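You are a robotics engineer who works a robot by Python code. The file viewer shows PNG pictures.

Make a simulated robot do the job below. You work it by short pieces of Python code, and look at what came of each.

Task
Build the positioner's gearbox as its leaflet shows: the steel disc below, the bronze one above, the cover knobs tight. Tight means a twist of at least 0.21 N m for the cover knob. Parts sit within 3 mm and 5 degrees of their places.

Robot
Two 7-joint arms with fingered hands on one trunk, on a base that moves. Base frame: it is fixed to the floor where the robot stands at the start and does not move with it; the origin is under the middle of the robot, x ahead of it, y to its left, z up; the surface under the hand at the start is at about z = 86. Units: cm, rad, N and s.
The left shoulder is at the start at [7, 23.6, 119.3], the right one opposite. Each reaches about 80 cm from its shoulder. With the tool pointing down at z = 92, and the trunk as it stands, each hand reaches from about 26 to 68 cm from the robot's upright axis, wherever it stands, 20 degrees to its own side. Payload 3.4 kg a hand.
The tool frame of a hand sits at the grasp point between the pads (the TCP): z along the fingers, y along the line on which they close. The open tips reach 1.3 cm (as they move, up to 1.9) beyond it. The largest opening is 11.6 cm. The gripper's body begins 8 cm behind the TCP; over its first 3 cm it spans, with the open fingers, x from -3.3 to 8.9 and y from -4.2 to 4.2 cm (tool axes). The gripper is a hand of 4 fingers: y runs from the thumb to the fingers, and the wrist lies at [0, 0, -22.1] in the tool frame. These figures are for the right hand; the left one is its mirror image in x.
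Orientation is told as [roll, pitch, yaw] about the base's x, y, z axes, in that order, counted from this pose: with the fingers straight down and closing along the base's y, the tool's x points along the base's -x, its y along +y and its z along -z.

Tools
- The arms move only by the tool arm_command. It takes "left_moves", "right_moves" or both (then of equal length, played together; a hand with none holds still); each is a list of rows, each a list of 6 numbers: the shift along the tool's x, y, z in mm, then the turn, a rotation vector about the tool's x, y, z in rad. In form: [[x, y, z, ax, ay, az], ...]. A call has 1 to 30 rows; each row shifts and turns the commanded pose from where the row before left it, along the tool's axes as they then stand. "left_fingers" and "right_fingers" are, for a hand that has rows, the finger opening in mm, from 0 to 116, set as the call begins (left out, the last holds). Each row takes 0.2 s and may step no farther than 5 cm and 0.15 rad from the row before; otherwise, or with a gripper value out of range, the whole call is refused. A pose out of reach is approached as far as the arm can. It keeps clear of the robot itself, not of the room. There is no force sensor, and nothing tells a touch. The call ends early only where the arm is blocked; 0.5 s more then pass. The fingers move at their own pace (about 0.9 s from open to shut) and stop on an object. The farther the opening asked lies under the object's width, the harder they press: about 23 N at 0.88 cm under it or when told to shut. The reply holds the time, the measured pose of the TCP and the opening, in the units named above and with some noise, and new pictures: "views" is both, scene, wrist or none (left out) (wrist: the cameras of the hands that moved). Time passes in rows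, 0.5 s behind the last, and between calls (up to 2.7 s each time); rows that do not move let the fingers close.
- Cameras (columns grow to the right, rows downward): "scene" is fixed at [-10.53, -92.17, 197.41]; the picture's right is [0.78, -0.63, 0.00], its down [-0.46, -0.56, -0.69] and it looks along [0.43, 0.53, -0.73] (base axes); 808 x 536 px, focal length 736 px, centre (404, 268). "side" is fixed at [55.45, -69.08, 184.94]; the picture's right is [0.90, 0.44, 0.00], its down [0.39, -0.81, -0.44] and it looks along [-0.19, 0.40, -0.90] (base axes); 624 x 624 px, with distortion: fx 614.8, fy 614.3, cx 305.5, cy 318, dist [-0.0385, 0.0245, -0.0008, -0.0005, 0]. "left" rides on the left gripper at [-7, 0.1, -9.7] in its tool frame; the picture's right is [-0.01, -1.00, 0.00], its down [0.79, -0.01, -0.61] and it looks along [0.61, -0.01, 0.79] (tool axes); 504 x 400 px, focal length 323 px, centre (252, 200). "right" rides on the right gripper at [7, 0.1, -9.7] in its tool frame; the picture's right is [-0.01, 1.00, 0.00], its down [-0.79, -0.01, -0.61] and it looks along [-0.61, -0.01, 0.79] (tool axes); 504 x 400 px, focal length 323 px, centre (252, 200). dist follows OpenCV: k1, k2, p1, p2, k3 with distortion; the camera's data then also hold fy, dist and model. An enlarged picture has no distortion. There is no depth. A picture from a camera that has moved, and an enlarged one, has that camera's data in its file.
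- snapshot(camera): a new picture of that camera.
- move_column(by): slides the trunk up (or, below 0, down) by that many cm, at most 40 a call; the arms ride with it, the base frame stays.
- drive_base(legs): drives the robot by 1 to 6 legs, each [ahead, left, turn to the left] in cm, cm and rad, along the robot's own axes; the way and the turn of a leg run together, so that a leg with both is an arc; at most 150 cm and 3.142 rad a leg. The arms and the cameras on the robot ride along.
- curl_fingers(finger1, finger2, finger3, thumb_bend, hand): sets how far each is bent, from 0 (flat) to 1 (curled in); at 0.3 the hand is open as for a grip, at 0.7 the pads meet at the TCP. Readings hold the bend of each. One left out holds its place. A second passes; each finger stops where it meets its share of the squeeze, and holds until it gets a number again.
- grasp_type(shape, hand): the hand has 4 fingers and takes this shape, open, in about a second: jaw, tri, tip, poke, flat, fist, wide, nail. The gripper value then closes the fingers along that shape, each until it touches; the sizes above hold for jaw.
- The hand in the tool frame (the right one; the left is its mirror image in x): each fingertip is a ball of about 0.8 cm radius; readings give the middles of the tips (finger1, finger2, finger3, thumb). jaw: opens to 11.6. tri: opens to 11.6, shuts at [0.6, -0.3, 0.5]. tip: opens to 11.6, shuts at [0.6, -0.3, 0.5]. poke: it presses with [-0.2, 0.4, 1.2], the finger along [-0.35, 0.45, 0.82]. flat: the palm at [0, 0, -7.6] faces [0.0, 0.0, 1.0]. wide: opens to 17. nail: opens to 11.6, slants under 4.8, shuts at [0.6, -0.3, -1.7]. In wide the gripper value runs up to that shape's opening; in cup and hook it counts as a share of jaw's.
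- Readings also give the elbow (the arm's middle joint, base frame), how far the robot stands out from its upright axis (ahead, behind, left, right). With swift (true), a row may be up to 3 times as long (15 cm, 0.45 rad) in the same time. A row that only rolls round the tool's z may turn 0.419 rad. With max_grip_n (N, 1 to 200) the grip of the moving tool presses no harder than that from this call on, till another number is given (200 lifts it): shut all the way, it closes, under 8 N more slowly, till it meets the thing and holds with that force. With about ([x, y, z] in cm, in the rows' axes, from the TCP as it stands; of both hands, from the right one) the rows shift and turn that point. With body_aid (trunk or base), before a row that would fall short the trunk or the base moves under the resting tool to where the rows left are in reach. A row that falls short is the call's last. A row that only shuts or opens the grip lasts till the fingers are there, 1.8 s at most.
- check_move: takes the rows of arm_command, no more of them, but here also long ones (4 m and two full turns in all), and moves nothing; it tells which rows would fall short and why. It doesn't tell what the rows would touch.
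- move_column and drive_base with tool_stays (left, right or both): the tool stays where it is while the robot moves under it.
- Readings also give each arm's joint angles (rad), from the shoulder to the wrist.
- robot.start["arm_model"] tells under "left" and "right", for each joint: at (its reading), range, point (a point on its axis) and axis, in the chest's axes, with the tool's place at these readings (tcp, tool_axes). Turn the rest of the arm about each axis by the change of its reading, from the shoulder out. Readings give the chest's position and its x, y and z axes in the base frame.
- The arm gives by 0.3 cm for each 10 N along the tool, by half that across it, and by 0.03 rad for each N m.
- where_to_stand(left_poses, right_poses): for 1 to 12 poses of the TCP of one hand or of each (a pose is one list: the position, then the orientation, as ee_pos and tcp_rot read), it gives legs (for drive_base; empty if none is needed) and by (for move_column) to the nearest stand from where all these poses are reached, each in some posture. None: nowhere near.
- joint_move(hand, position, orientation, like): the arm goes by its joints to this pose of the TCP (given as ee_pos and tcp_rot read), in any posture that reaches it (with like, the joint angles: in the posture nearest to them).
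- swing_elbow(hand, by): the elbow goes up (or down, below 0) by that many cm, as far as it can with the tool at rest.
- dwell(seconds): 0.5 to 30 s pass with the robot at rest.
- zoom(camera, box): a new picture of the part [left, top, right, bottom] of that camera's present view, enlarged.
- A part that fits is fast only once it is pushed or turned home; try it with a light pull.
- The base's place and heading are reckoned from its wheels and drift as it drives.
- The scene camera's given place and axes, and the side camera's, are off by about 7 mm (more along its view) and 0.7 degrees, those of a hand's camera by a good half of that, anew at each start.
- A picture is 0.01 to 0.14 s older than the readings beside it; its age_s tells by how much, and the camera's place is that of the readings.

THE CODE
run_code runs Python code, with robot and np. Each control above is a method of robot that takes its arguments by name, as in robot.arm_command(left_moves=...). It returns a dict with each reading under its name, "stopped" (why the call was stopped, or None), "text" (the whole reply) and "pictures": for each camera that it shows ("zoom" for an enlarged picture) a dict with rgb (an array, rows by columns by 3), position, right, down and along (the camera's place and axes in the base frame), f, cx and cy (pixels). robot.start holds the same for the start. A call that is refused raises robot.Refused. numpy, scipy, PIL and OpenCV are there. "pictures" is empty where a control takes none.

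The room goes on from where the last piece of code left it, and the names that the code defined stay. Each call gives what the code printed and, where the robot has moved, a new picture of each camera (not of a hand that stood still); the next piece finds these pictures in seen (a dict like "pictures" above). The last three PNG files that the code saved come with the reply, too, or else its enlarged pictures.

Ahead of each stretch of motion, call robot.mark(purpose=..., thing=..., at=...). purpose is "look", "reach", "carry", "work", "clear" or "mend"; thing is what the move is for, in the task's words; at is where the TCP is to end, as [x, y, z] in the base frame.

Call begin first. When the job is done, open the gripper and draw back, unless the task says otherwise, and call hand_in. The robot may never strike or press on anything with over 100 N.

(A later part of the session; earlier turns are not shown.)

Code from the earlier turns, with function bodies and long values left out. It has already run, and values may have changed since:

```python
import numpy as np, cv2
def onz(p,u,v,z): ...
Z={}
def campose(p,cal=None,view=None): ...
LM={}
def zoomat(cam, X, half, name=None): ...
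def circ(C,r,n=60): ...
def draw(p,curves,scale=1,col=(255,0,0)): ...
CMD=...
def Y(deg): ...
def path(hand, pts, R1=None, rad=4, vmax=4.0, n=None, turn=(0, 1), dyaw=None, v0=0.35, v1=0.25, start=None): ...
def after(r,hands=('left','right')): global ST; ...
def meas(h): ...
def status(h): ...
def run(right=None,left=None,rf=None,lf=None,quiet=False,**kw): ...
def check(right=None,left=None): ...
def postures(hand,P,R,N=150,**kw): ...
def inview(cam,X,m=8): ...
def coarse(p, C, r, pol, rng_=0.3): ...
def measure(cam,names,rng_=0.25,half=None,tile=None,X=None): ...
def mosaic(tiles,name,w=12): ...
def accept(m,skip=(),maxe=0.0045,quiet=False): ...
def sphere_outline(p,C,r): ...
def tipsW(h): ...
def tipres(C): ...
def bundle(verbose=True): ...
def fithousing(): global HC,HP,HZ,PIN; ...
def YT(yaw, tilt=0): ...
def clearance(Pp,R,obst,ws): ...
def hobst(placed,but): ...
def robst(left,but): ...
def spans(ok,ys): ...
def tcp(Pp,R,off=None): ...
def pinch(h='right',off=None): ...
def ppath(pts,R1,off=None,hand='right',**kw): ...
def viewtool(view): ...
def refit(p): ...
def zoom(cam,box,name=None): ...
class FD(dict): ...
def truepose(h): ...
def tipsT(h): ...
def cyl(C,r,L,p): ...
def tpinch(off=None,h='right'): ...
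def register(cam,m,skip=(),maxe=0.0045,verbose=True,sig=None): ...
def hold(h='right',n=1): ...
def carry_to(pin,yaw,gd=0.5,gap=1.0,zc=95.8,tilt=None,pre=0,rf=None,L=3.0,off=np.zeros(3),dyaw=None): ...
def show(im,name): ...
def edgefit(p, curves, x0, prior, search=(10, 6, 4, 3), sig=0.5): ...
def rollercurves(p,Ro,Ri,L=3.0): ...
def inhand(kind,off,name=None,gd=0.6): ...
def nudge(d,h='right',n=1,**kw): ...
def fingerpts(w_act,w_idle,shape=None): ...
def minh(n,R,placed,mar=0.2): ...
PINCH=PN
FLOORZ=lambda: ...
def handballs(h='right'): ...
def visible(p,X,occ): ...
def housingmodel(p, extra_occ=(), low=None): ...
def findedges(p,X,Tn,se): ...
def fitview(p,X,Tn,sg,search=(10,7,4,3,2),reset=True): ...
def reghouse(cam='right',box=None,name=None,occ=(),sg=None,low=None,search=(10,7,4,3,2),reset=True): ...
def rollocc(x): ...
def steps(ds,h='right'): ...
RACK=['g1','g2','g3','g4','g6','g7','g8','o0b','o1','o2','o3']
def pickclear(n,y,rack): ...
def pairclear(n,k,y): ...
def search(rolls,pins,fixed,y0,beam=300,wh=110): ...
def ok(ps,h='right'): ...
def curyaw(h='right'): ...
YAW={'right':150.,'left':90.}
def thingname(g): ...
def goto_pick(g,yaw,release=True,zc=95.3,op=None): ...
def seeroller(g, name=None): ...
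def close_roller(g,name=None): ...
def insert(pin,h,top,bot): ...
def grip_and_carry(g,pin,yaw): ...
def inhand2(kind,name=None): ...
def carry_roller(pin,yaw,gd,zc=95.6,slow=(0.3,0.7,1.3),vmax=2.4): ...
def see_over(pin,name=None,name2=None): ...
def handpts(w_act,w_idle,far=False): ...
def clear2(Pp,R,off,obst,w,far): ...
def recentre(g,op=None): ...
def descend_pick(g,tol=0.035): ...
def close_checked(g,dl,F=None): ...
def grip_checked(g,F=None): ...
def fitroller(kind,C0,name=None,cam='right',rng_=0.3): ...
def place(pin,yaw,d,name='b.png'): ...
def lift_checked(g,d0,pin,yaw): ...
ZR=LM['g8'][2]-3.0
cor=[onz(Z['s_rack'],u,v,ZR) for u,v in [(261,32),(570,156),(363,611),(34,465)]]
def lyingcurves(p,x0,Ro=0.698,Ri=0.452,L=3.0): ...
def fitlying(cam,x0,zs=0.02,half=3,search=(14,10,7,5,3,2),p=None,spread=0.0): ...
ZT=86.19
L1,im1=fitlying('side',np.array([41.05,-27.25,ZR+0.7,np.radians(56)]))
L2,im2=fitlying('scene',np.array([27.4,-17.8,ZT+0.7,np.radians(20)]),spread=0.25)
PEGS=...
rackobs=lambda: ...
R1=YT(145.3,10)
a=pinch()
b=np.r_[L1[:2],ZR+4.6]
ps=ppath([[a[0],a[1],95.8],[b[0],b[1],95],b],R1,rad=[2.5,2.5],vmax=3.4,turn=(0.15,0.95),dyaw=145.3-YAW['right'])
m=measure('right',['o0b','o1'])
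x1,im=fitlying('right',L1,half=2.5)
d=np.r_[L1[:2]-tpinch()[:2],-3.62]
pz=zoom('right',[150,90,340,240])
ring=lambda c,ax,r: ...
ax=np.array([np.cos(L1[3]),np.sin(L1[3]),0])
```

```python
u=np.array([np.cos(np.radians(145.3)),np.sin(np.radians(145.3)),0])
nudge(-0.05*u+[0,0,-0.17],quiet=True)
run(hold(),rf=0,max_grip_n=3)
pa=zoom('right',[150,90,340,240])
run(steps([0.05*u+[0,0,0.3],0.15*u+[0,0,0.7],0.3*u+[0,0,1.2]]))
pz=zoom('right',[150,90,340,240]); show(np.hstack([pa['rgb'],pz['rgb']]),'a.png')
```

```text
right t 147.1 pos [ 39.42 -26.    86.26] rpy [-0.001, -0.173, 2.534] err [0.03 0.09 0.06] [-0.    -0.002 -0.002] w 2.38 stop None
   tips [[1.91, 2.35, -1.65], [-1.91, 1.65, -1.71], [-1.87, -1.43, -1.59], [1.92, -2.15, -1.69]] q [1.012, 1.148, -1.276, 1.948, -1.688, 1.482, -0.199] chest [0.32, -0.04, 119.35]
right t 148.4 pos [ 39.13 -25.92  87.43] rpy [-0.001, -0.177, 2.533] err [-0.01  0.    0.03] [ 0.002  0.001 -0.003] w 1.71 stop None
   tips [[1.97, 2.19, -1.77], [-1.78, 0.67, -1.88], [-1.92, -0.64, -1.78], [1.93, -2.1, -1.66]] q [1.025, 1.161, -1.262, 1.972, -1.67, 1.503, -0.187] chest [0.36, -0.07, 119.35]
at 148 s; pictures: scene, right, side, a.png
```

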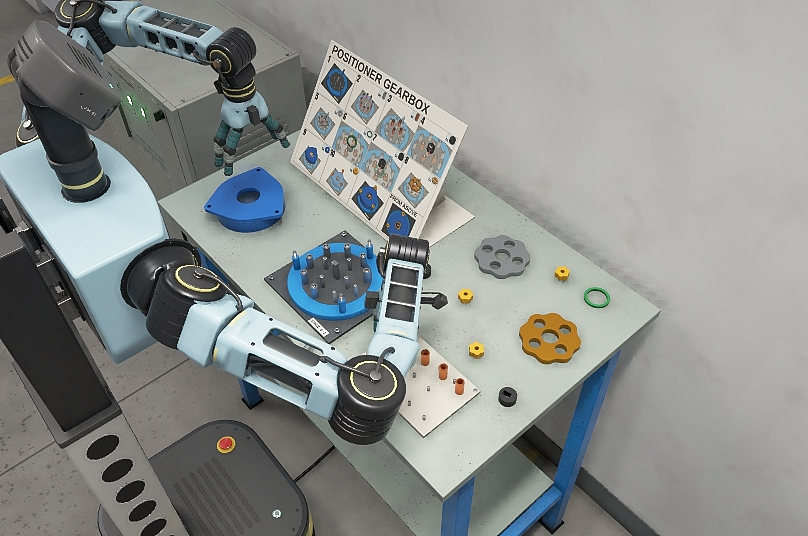

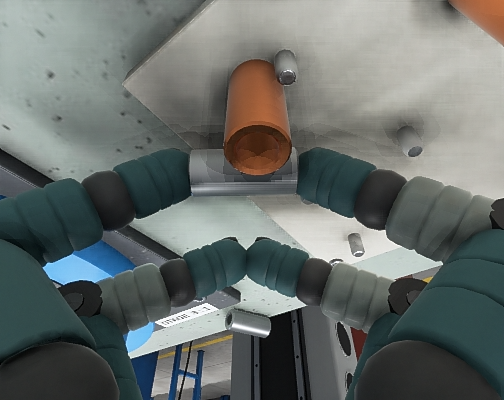

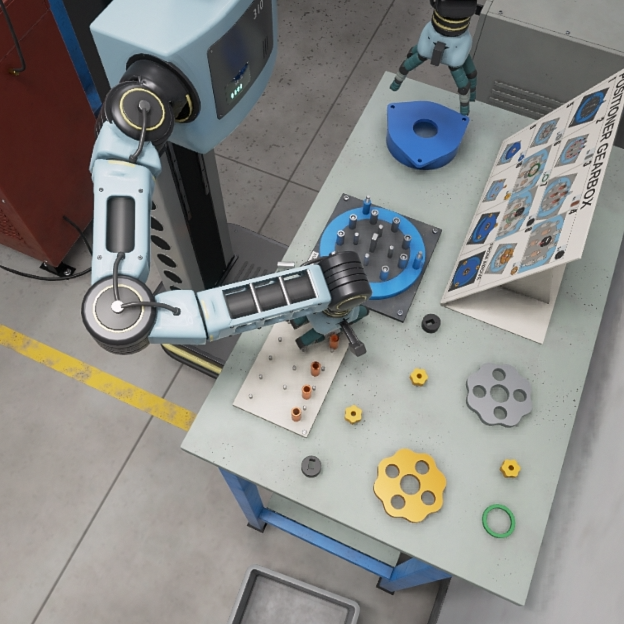

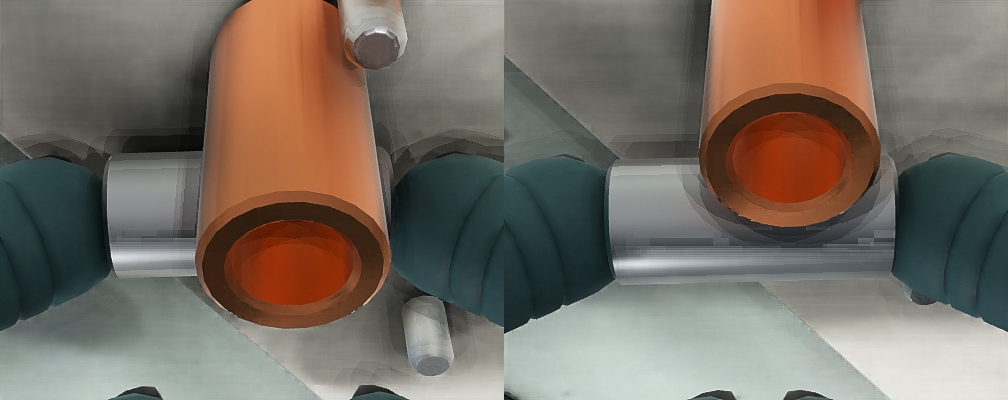

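```python
EY=lambda x:-45.54+(x-31.53)*(0.40/13.43)
LAY=np.array([38.7,EY(38.7)+0.4,ZR+0.9])
def goto_lay():
    R1=YT(181.7,10); a=pinch(); b=LAY+[0,0,1.0]
    print('clear',clearance(LAY,R1,rackobs(),[(3.6,3.6),(2.7,-.3),(3,1.5)]))
    ps=ppath([[a[0]-0.3,a[1]+0.2,92.5],[b[0],b[1],92.5],b],R1,rad=[2.0,3.0],vmax=3.0,turn=(0.25,0.9),dyaw=181.7-YAW['right']); ok(ps)
    robot.mark(purpose='mend',thing='fallen grey roller',at=tcp(LAY,R1).tolist())
    run(ps); YAW['right']=181.7
goto_lay()
PEGN=['peg%d'%i for i in range(13)]
def rackmodel(p,occ=()):
    c=np.array(RCOR); X=[];Tn=[]
    for a,b in zip(c,np.roll(c,-1,0)):
        t=np.linspace(0.03,0.97,50)[:,None]; X.append(a+(b-a)*t); Tn.append(np.tile((b-a)/np.linalg.norm(b-a),(50,1)))
    X=np.vstack(X);Tn=np.vstack(Tn); v=visible(p,X,handballs('right')+list(occ)); return X[v],Tn[v]
RCOR=cor
p=zoom('right',[0,0,504,400]); m=measure('right',['o3','o2']); print({n:(round(float(v[2]),4),round(v[3],4)) for n,v in m.items()}); register('right',m,sig=[.1,.1,.1,.002,.002,.002])
X,Tn=rackmodel(p)
xl,im=fitlying('right',np.r_[tpinch()-[0,0,0.1],np.radians(91.7)],zs=0.15,half=2.5)
show(np.hstack([draw(p,list(X)+[circ(q,0.2) for q in PEGS],2),cv2.resize(im,(1008,800))]),'a.png'); print(tpinch()-LAY)
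```

```text
clear 0.37166920868863723
right t 151.0 pos [ 36.59 -45.06  87.38] rpy [0.001, -0.172, -3.108] err [ 0.06 -0.07  0.09] [-0.001 -0.003  0.004] w 1.67 stop None
   tips [[1.93, 2.13, -1.81], [-1.78, 0.67, -1.88], [-1.92, -0.64, -1.78], [1.93, -2.1, -1.66]] q [0.948, 1.501, -1.225, 1.794, -1.63, 1.475, -1.312] chest [0.33, -0.11, 119.35]
{'o3': (0.5545, 0.0014)}
reg right [-0.055  0.016 -0.013 -0.    -0.    -0.   ] {'o3': [-0.1, 0.0]}
right [ 38.697 -44.94   88.625   1.6  ] 91.7 0.28 0.82
[ 0.0571 -0.0058  1.1121]
at 151 s; pictures: scene, right, side, a.png
```

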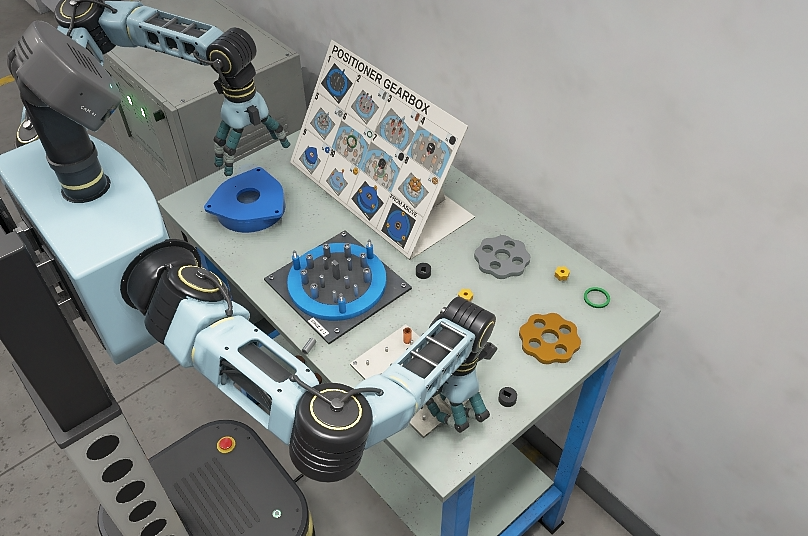

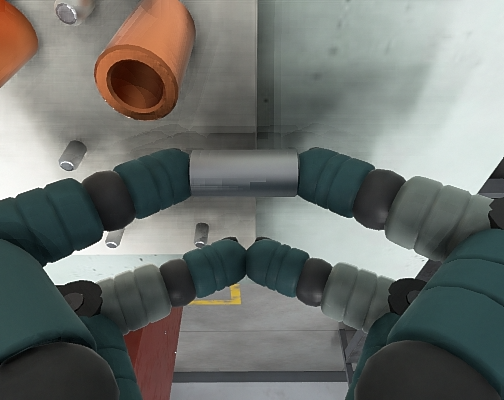

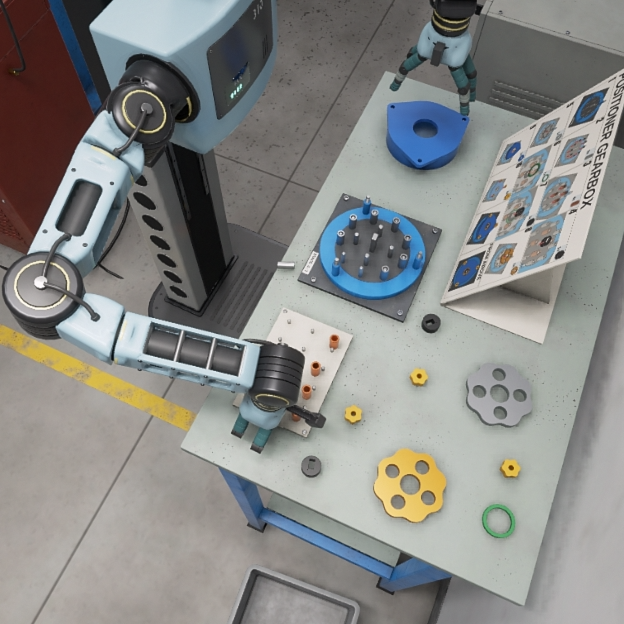

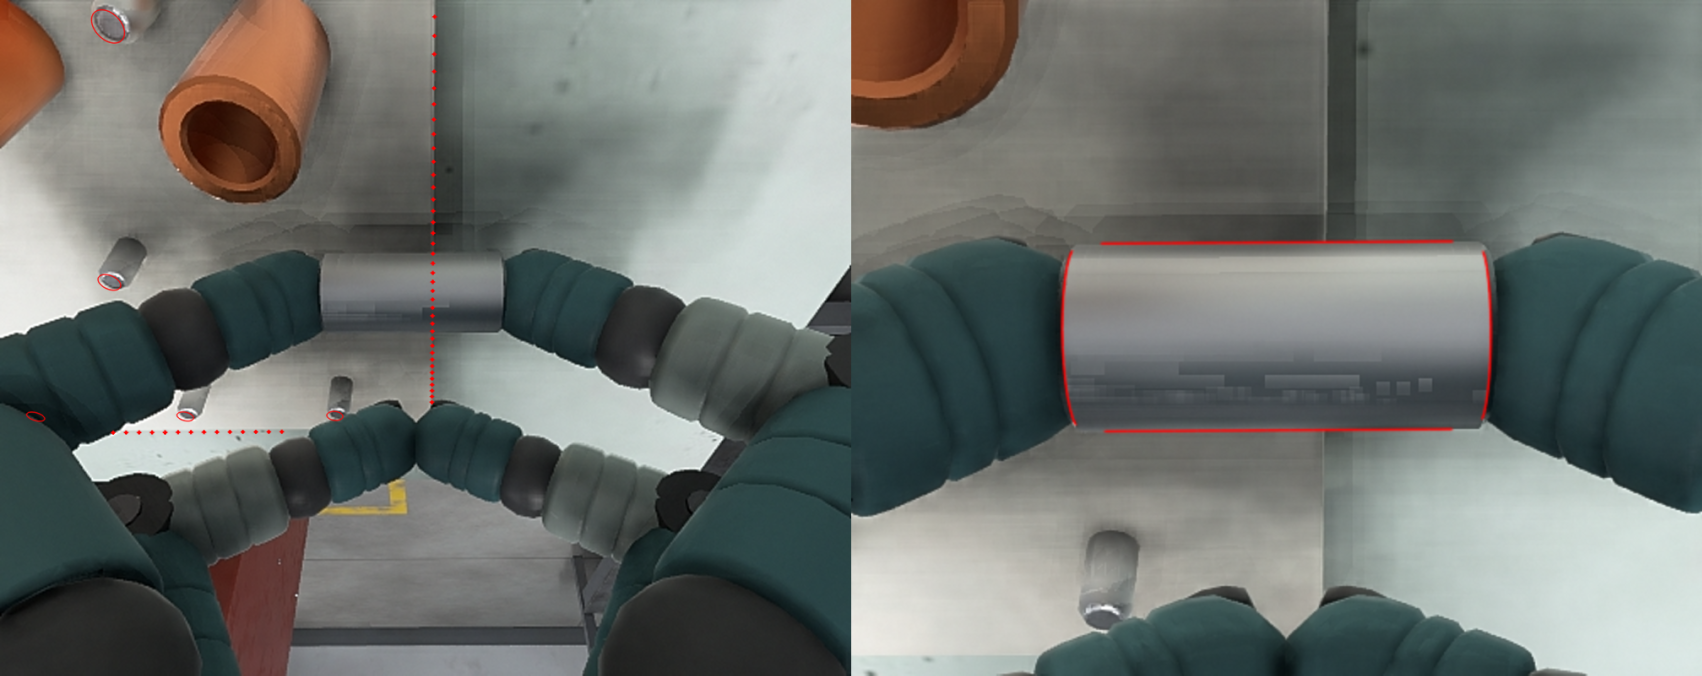

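```python
def laydown(xl):
    dz=xl[2]-(ZR+0.7)-0.04; dy=LAY[1]-xl[1]
    run(steps([[0,dy,-dz*0.6],[0,dy,-dz*0.9],[0,dy,-dz]]),quiet=True)
    run(hold(),rf=36,quiet=True)
    x,im=fitlying('right',np.r_[LAY[:2],ZR+0.7,np.radians(91.7)],zs=0.15,half=2.5); return x,im
xl,im=laydown(xl); show(im,'a.png')
```

```text
right [ 39.021 -44.87   87.773   1.622] 92.9 0.76 0.5
at 154 s; pictures: scene, right, side, a.png
```

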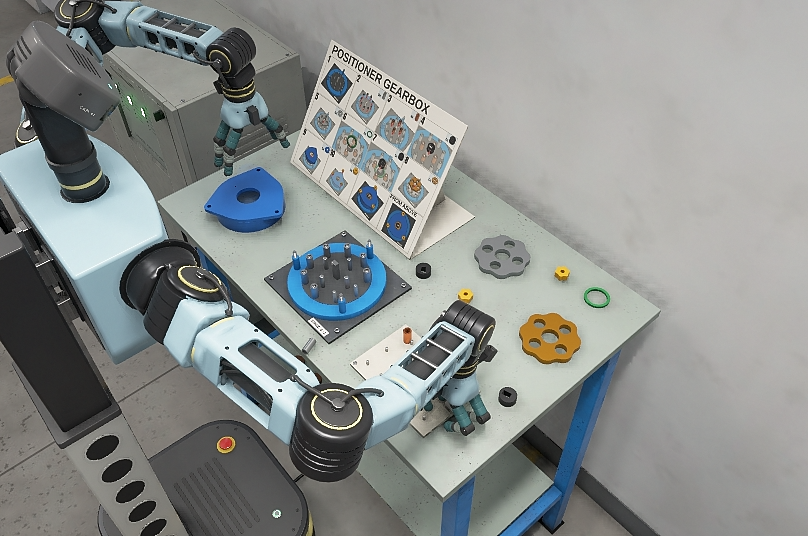

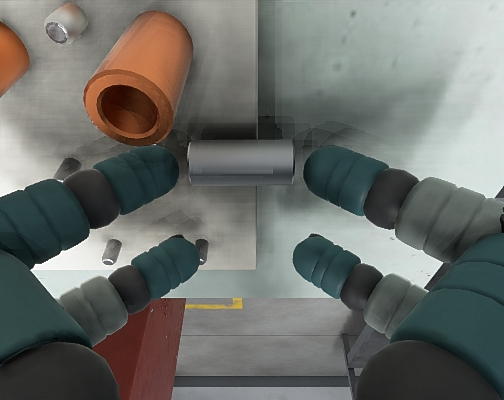

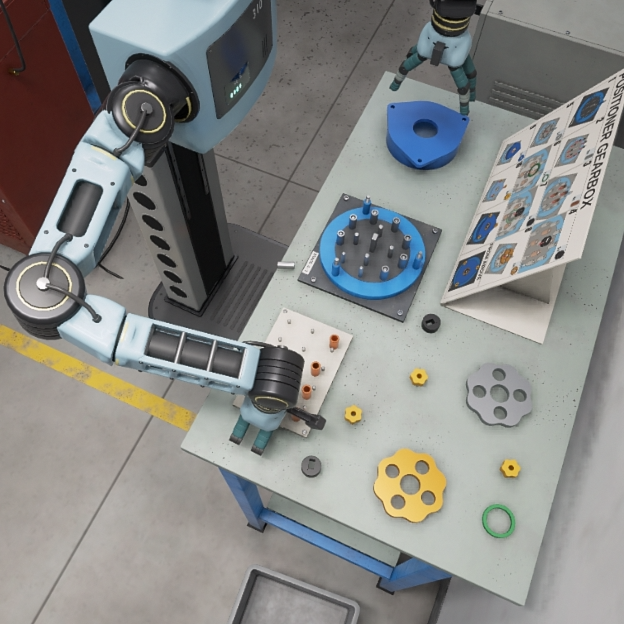

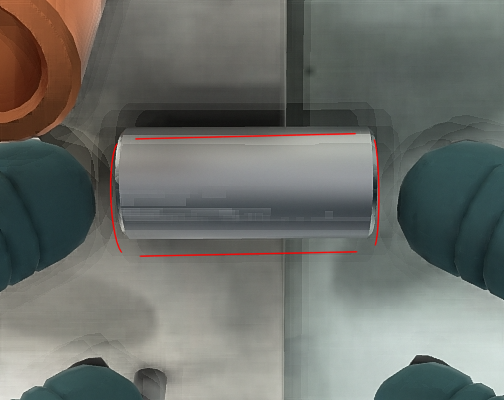

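```python
def goto_end(x):
    R1=Y(271.7); a=pinch(); b=np.array([x[0],x[1]-1.02,ZR+3.6])
    ps=ppath([[a[0],a[1],ZR+4.6],b+[0,0,1.0],b],R1,rad=[0.8,0.6],vmax=1.2,n=17,turn=(0.3,1.0),dyaw=271.7-YAW['right']); 
    ps=ppath([[a[0],a[1],ZR+4.2]],CMD['right'][1],n=4)
    ps+=[(P-R@PINCH,R) for P,R in path('right',[b],R1,n=12,dyaw=271.7-YAW['right'],start=(np.array([a[0],a[1],ZR+4.2]),CMD['right'][1]))]
    print('min clear',min(clearance(P+R@PINCH,R,rackobs(),[(3.6,3.6)]) for P,R in ps)); ok(ps)
    robot.mark(purpose='mend',thing='fallen grey roller',at=tcp(b-[0,0,2.9],R1).tolist())
    run(ps); YAW['right']=271.7
xl,im=fitlying('right',np.r_[LAY[:2]+[0.2,0],ZR+0.7,np.radians(91.7)],zs=0.005,half=2.5,spread=0.15)
goto_end(xl)
m=measure('right',['o3','o2']); print({n:(round(float(v[2]),4),round(v[3],4)) for n,v in m.items()}); register('right',m,sig=[.1,.1,.1,.002,.002,.002])
xl,im=fitlying('right',xl,zs=0.1,half=2.5,spread=0.15); p=zoom('right',[0,0,504,400]); X,Tn=rackmodel(p)
show(np.hstack([draw(p,list(X)+[circ(q,0.2) for q in PEGS],2),cv2.resize(im,(1008,800))]),'a.png'); print(tpinch())
```

```text
right [ 38.811 -44.862  87.296   1.596] 91.5 0.26 0.85
min clear 0.5726893175123313
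right t 157.4 pos [ 38.93 -47.87  88.79] rpy [-0.003, 0.001, -1.542] err [ 0.06 -0.09  0.15] [ 0.001  0.003 -0.001] w 3.61 stop None
   tips [[1.91, 2.56, -1.63], [-1.85, 2.48, -1.7], [-1.86, -2.48, -1.71], [1.9, -2.5, -1.73]] q [0.901, 1.587, -1.162, 1.787, -1.62, 1.312, -2.958] chest [0.24, -0.12, 119.33]
{'o3': (0.5623, 0.0014)}
reg right [-0.017 -0.165 -0.049  0.    -0.    -0.   ] {'o3': [-0.0, -0.2]}
right [ 38.762 -44.851  87.446   1.6  ] 91.7 0.24 0.98
[ 38.8605 -45.8076  90.477 ]
at 157 s; pictures: scene, right, side, a.png
```

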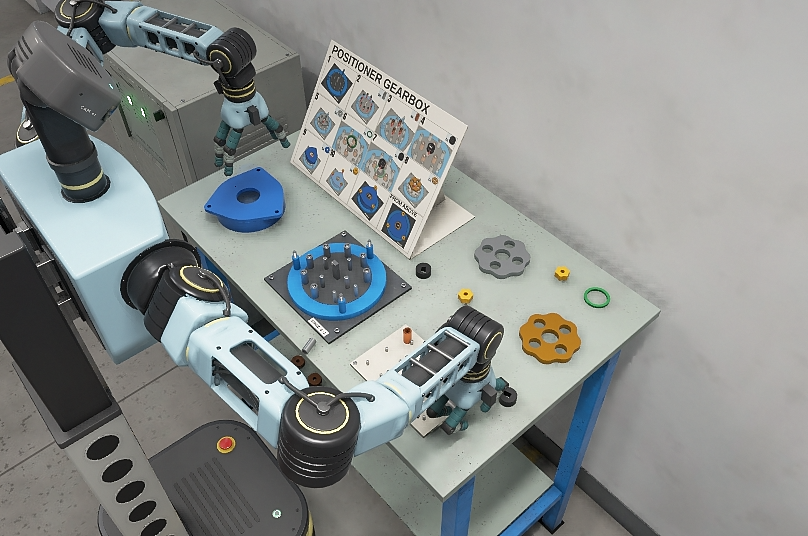

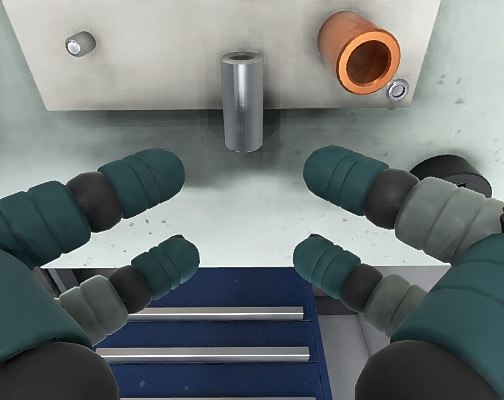

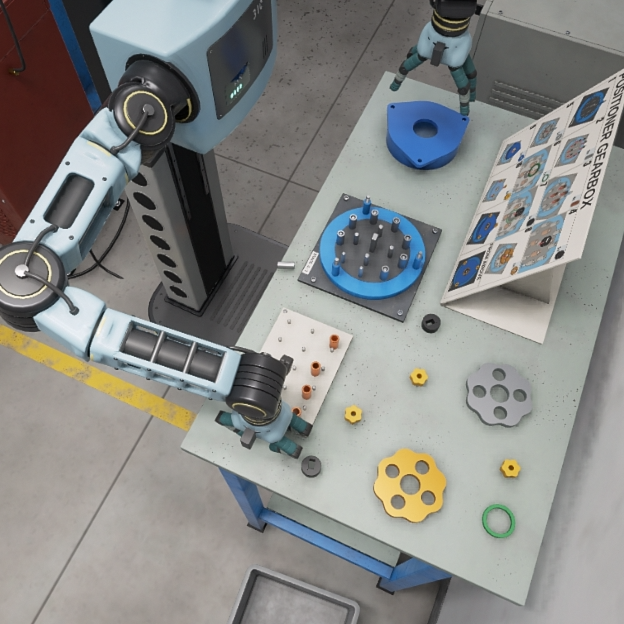

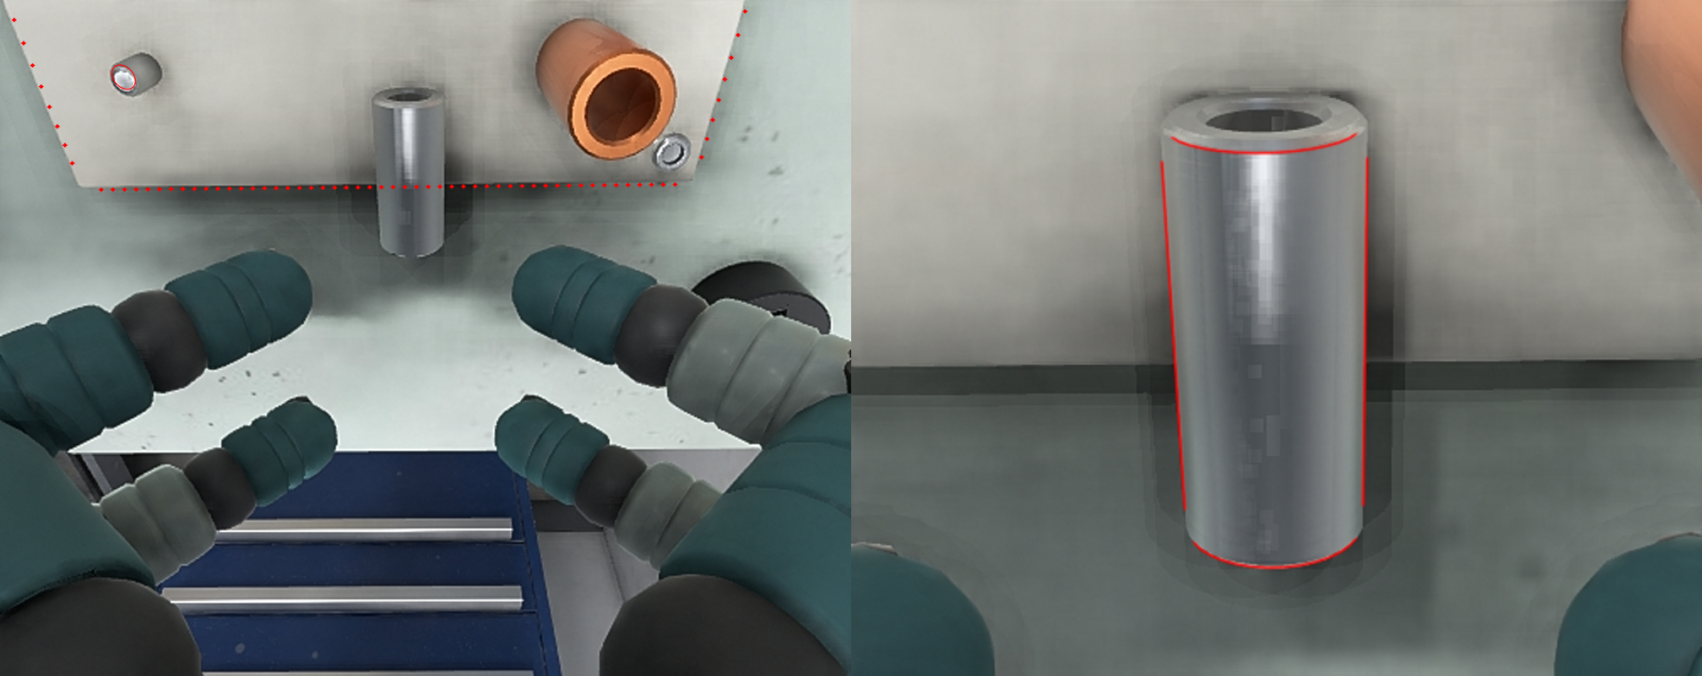

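```python
def endrel(x):
    ax=np.array([np.cos(x[3]),np.sin(x[3]),0]); ax*=np.sign(ax[1]); e=x[:3]-ax*(1.5-0.55)+[0,0,0.09]; return e-tpinch()
xl,im=fitlying('right',xl,zs=0.3,half=2.5); d=endrel(xl); print(d)
R1=Y(269); a=pinch()
ps=[(a+d*[1,1,f]-R1@PINCH,R1) for f in(0.2,0.45,0.7,0.9,1.0)]; ok(ps)
run(ps,rf=21); YAW['right']=269
xl,im=fitlying('right',np.r_[tpinch()+[0,0.95,-0.09],xl[3]],zs=0.3,half=2.2,spread=0.12); show(im,'a.png'); print(endrel(xl))
```

```text
right [ 38.762 -44.853  87.438   1.6  ] 91.7 0.21 0.95
[-0.0708  0.0045 -2.9487]
right t 158.7 pos [ 38.62 -47.79  85.81] rpy [-0.004, 0.003, -1.585] err [-0.09 -0.01  0.12] [0.003 0.004 0.003] w 2.13 stop None
   tips [[1.9, 1.82, -1.77], [-1.94, 1.79, -1.85], [-1.86, -1.79, -1.72], [1.92, -1.78, -1.81]] q [0.857, 1.559, -1.194, 1.759, -1.642, 1.243, -2.916] chest [0.21, -0.09, 119.33]
right [ 38.671 -44.982  87.274   1.599] 91.6 0.29 0.77
[ 0.0419 -0.0365 -0.2013]
at 159 s; pictures: scene, right, side, a.png
```

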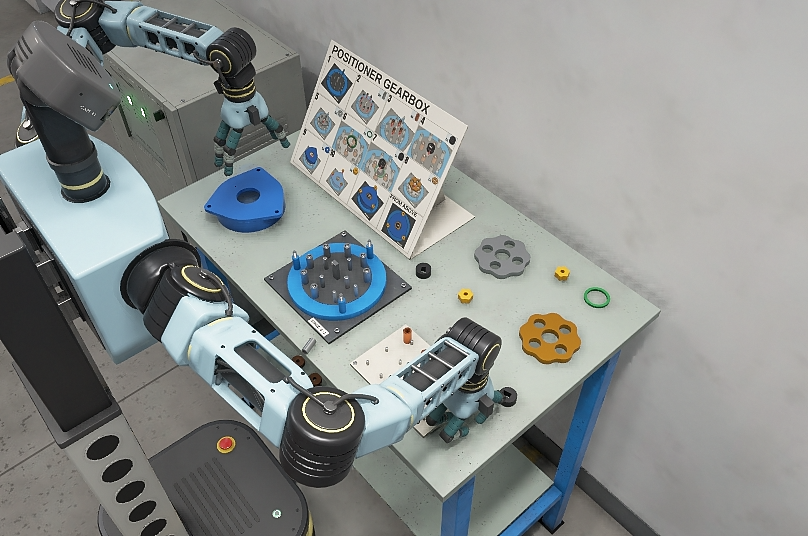

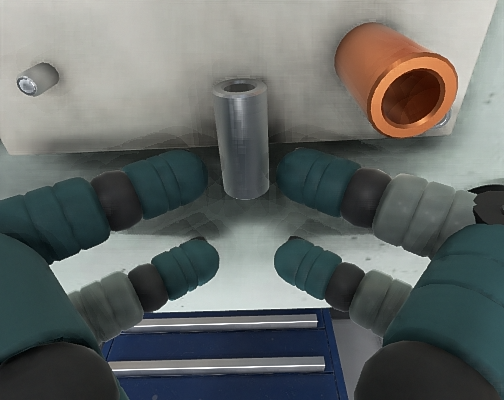

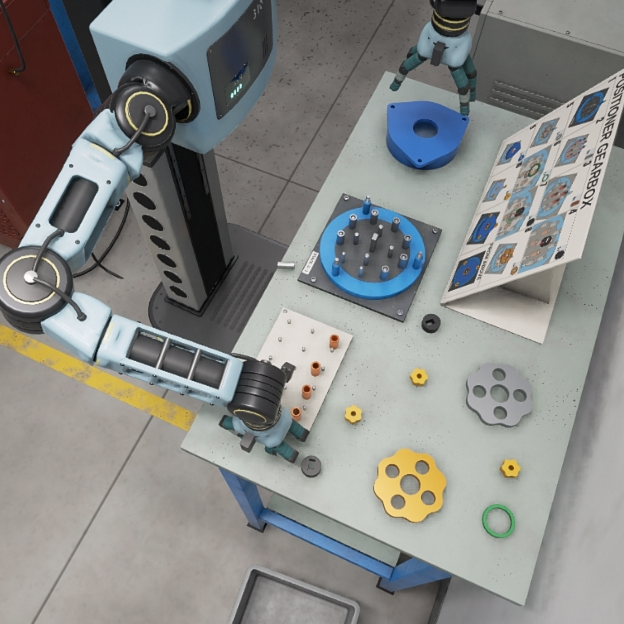

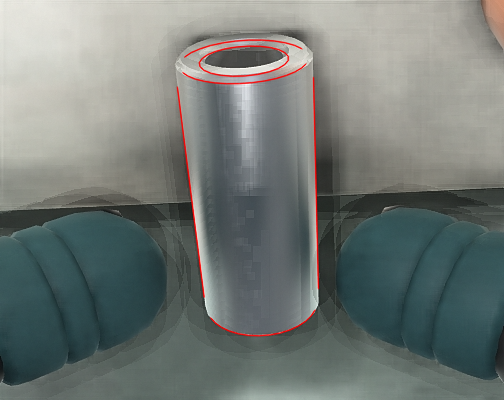

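```python
import inspect
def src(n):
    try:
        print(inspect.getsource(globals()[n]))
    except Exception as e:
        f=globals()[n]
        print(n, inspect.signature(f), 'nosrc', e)
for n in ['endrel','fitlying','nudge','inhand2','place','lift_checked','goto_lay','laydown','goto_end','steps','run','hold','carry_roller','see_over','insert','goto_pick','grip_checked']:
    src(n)
print(xl)
```

```text
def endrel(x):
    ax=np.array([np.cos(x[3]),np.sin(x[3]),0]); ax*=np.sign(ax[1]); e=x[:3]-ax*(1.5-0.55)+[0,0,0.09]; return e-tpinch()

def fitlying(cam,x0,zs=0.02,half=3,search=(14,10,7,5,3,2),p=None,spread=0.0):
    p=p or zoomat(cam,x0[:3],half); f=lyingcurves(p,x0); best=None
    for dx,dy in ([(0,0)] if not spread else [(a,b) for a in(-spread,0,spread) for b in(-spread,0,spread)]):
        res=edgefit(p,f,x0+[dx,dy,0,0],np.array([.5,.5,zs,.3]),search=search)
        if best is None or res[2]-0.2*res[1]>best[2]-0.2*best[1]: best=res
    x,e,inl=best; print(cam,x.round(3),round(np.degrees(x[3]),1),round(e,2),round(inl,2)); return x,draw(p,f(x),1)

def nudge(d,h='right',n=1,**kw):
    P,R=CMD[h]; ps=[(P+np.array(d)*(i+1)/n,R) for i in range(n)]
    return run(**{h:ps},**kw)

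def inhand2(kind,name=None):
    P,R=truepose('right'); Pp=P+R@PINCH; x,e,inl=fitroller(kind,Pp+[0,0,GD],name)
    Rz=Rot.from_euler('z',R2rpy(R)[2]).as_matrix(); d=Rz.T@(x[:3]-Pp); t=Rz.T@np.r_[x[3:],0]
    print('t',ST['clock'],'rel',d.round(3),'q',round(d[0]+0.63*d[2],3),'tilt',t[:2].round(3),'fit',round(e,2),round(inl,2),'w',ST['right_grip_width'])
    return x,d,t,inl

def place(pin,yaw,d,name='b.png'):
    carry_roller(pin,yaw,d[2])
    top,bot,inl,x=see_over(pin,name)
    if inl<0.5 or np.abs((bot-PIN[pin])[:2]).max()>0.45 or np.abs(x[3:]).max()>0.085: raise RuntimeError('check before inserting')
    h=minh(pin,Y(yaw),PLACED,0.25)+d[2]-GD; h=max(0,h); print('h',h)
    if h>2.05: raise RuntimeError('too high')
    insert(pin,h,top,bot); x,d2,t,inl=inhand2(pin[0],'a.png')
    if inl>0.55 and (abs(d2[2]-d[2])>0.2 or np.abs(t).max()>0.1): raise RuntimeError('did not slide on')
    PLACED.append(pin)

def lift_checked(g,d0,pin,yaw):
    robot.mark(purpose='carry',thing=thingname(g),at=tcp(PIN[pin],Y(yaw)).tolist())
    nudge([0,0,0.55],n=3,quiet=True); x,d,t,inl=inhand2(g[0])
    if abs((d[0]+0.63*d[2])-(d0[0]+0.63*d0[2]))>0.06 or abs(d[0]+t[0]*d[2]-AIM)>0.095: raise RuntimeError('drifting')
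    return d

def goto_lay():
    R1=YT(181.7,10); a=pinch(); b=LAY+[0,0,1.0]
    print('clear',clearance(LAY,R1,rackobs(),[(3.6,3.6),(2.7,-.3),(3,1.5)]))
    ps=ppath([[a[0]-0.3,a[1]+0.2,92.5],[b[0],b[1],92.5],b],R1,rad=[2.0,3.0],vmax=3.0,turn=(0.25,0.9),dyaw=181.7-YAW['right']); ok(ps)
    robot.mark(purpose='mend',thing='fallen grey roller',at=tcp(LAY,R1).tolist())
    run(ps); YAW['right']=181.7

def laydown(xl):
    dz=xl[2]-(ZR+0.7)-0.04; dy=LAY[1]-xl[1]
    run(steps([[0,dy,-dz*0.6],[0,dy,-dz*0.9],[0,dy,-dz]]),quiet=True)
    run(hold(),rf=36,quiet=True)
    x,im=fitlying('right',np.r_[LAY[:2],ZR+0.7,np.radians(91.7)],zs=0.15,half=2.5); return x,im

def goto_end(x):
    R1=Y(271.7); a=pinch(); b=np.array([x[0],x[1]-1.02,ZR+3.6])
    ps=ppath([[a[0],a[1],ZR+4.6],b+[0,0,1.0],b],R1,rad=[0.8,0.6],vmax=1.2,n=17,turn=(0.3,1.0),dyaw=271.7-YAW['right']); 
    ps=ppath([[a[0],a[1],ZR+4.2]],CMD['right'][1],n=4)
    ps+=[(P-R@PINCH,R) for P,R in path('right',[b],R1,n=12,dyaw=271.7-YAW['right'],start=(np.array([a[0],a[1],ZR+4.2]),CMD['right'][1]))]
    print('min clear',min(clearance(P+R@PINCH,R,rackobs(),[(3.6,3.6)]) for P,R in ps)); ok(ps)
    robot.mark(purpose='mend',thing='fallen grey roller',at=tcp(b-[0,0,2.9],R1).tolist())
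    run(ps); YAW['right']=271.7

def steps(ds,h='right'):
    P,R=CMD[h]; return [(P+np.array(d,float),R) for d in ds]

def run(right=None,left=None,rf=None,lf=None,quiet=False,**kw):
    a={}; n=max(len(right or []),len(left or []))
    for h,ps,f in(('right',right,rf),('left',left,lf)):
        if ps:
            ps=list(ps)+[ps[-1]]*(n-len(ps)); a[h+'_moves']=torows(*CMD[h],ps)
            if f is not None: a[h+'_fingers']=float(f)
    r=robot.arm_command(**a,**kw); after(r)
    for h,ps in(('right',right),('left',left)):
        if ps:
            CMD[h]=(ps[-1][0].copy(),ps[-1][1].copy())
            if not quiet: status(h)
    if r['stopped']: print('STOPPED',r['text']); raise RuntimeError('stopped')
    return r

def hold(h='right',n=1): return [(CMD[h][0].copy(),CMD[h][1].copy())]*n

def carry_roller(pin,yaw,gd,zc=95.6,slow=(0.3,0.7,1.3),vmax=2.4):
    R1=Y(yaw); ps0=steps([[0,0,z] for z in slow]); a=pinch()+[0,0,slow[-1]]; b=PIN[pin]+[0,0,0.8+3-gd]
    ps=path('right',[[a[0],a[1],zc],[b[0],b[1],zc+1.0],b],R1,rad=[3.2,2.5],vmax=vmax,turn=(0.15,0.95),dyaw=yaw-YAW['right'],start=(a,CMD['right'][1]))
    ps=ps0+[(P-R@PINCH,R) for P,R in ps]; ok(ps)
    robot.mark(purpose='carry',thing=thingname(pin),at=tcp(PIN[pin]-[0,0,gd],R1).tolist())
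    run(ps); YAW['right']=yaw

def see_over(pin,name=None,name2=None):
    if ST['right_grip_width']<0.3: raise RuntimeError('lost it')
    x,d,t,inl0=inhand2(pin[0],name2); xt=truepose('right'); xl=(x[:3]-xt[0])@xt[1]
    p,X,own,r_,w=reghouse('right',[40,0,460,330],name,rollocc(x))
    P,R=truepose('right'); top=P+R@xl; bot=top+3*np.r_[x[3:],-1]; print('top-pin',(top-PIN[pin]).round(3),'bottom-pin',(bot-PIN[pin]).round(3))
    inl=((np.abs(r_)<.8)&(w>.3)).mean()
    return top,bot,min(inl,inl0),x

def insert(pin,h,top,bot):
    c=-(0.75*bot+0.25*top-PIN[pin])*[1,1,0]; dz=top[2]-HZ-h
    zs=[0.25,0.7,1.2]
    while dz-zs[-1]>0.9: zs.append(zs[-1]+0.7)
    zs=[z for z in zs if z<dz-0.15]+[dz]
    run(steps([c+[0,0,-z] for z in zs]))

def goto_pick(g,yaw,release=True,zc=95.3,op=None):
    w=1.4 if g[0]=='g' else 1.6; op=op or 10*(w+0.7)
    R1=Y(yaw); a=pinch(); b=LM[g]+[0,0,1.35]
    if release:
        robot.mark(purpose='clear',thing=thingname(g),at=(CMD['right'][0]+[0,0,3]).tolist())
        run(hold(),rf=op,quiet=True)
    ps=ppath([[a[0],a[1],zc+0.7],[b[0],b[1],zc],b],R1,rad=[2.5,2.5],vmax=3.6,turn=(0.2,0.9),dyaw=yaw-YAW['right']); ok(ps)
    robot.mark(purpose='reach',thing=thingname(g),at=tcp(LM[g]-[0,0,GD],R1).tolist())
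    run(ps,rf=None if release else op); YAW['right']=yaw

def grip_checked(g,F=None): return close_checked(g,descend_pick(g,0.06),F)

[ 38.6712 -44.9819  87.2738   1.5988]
at 159 s; pictures: none, as the robot has not moved
```

```python
robot.mark(purpose='mend',thing='fallen grey roller',at=(CMD['right'][0]+[0,0,-0.18]).tolist())
nudge([0.03,0,-0.18],n=1)
xl,im=fitlying('right',xl,zs=0.3,half=2.2); show(im,'a.png'); print(endrel(xl), tpinch(), tipsT('right'))
```

```text
right t 159.2 pos [ 38.6  -47.78  85.78] rpy [-0.004, 0.003, -1.585] err [-0.14 -0.    0.27] [0.003 0.004 0.003] w 2.09 stop None
   tips [[1.94, 1.87, -1.67], [-1.89, 1.96, -1.65], [-1.92, -1.8, -1.69], [1.92, -1.78, -1.81]] q [0.857, 1.557, -1.194, 1.758, -1.641, 1.243, -2.918] chest [0.25, 0.01, 119.31]
right [ 38.678 -44.972  87.27    1.599] 91.6 0.29 0.75
[ 0.0687 -0.0361 -0.1756] [ 38.6356 -45.8854  87.5355] [[ 40.5056 -45.8733  87.448 ]
 [ 40.538  -49.7041  87.4165]
 [ 36.7781 -49.6778  87.4717]
 [ 36.8563 -45.8389  87.6028]]
at 159 s; pictures: scene, side, a.png
```

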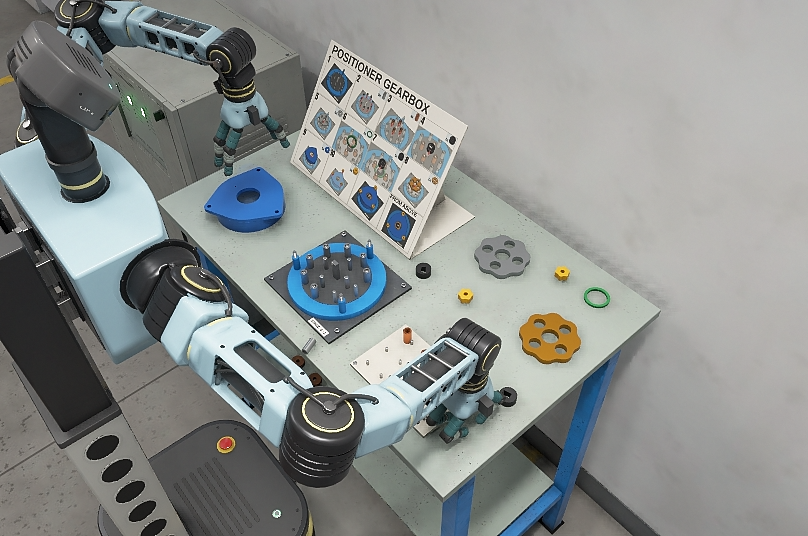

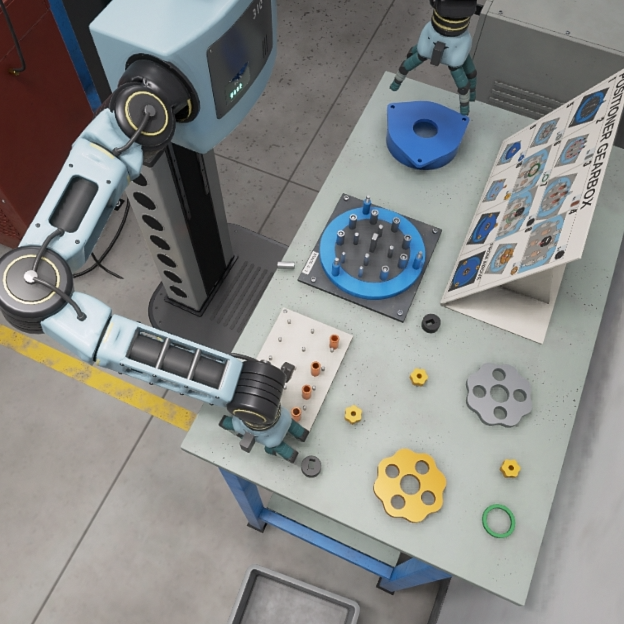

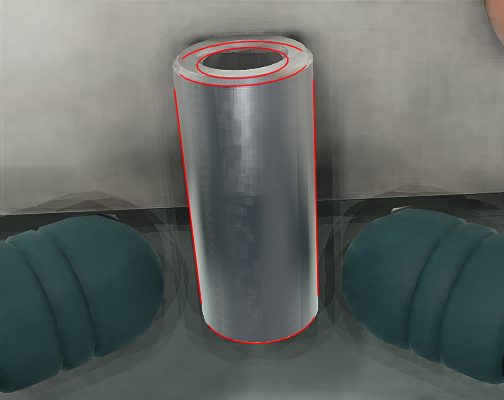

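```python
p1=zoom('right',[150,150,370,325],'a.png')
p2=zoomat('side',np.array([38.6,-46,87.]),6); show(p2['rgb'],'b.png')
p3=zoomat('scene',np.array([38.6,-46,87.]),6); show(p3['rgb'],'c.png')
print(CMD['right'][0], truepose('right')[0])
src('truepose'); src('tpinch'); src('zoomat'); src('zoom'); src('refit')
```

```text
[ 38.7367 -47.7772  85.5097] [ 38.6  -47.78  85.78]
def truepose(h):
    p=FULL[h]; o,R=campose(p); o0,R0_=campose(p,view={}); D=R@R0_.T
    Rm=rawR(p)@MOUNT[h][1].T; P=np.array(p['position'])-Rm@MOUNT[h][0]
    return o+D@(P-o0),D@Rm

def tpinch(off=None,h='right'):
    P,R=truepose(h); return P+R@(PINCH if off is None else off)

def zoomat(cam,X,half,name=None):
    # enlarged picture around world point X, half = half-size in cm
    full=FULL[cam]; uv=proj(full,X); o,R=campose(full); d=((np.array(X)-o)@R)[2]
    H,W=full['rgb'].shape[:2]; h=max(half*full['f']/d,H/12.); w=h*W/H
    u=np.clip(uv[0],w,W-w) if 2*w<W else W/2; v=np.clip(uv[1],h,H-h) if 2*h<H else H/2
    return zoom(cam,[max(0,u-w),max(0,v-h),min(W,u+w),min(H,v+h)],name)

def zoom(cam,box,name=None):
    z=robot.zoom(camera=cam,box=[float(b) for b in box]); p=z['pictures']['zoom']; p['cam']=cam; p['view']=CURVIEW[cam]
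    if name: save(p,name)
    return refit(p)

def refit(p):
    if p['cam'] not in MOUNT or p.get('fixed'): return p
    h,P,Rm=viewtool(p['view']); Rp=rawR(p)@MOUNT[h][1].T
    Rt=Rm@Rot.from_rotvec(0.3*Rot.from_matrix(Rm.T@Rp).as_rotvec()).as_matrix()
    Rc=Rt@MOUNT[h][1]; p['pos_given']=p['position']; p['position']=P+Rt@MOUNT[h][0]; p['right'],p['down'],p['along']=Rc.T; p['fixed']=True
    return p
at 159 s; pictures: a.png, b.png, c.png
```

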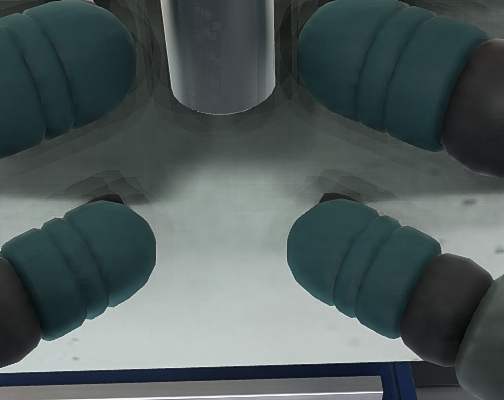

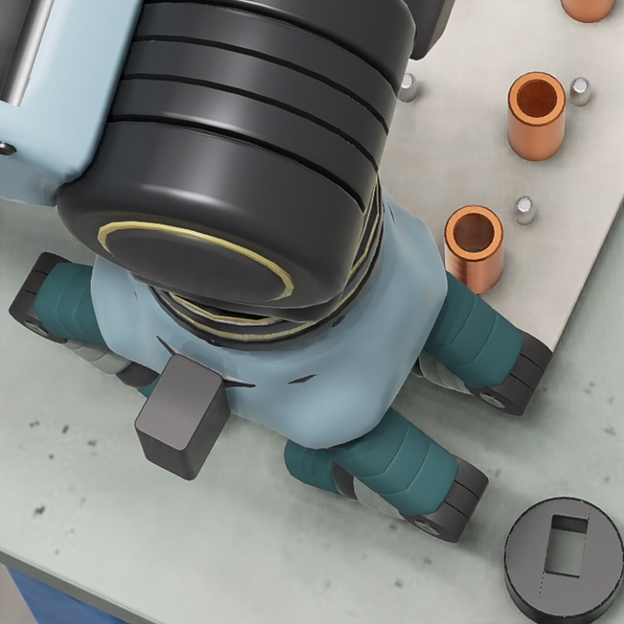

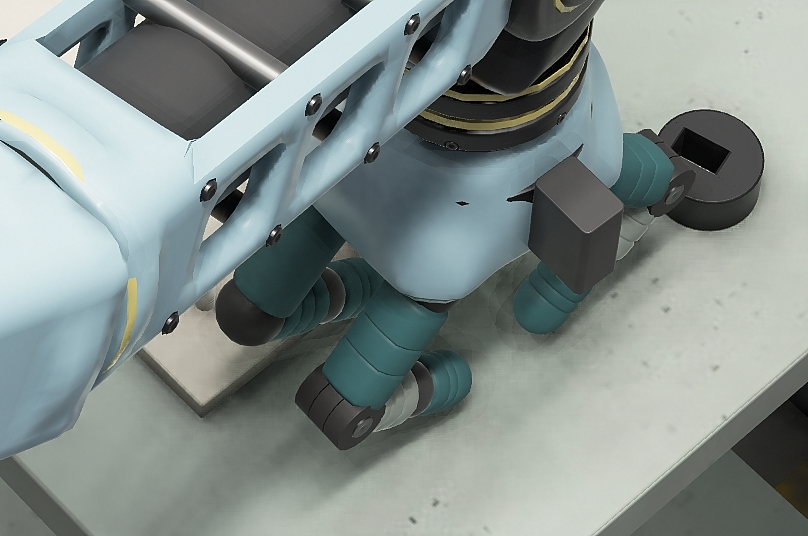

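```python
nudge([0.0,-0.18,0.05],n=1)
xl,im=fitlying('right',xl,zs=0.3,half=2.2); show(im,'a.png'); print(endrel(xl), tpinch(), tipsT('right'))
```

```text
right t 159.9 pos [ 38.7  -48.09  85.58] rpy [-0.006, 0.003, -1.585] err [-0.04 -0.13  0.02] [0.003 0.006 0.003] w 2.08 stop None
   tips [[1.94, 1.87, -1.67], [-1.89, 1.96, -1.65], [-1.92, -1.8, -1.69], [1.85, -1.94, -1.68]] q [0.853, 1.555, -1.197, 1.747, -1.641, 1.236, -2.925] chest [0.27, -0.21, 119.23]
right [ 38.69  -44.847  87.565   1.6  ] 91.7 0.72 0.54
[-0.0209  0.3988  0.3188] [ 38.7388 -46.1958  87.3359] [[ 40.6087 -46.1834  87.2448]
 [ 40.6414 -50.0143  87.2123]
 [ 36.8817 -49.9884  87.2748]
 [ 36.7979 -46.2167  87.2774]]
at 160 s; pictures: scene, right, side, a.png
```

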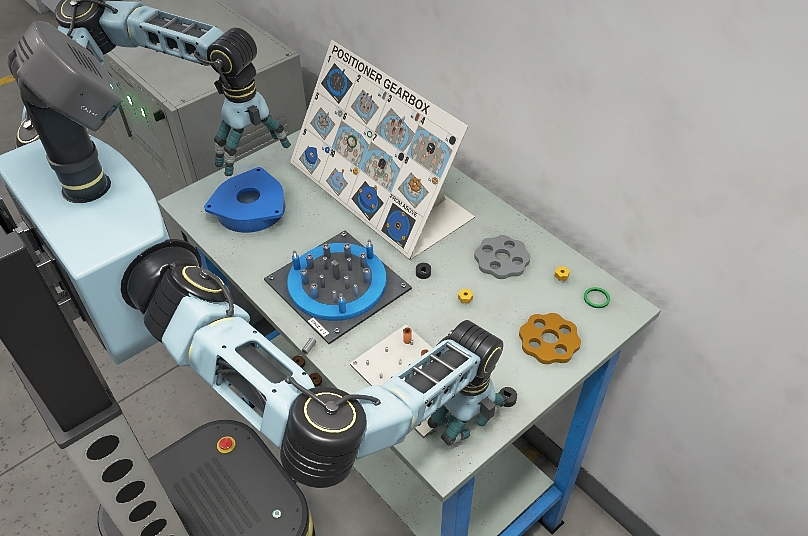

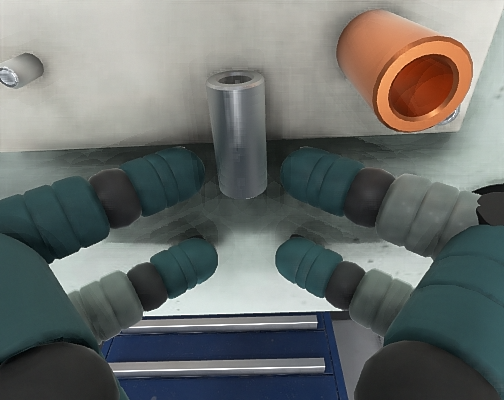

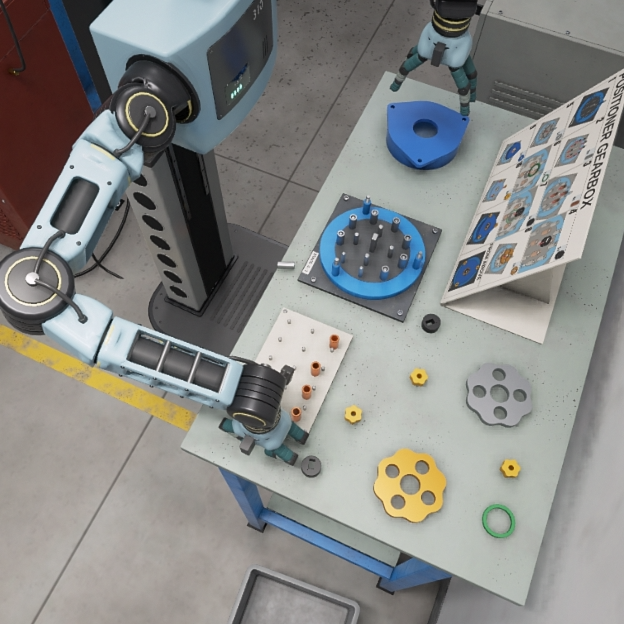

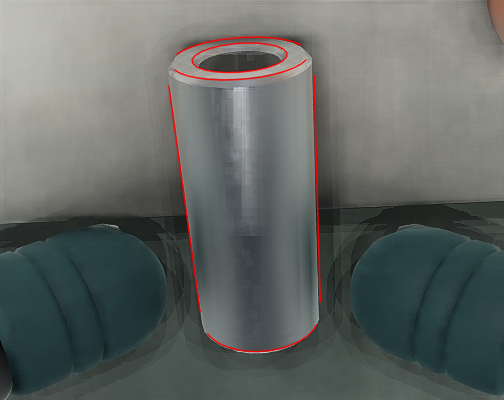

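```python
p=zoomat('right',np.array([38.68,-44.97,87.3]),2.2)
for y0,z0 in [(-44.97,87.27),(-45.05,87.2),(-44.9,87.4),(-44.85,87.3)]:
    x_,im_=fitlying('right',np.array([38.68,y0,z0,1.6]),zs=0.3,p=p,search=(7,5,3,2,2)); print(endrel(x_))
x_,im_=fitlying('right',np.array([38.68,-44.97,87.27,1.6]),zs=0.3,p=p,search=(7,5,3,2,2)); show(im_,'a.png')
```

```text
right [ 38.693 -44.845  87.57    1.598] 91.5 0.7 0.54
[-0.0203  0.4015  0.3242]
right [ 38.678 -44.96   87.448   1.598] 91.6 0.32 0.75
[-0.0345  0.2862  0.2024]
right [ 38.693 -44.845  87.57    1.598] 91.5 0.7 0.54
[-0.0203  0.4016  0.3243]
right [ 38.676 -44.857  87.449   1.596] 91.5 0.55 0.54
[-0.0381  0.3892  0.2036]
right [ 38.693 -44.845  87.57    1.598] 91.5 0.7 0.54
at 160 s; pictures: a.png
```

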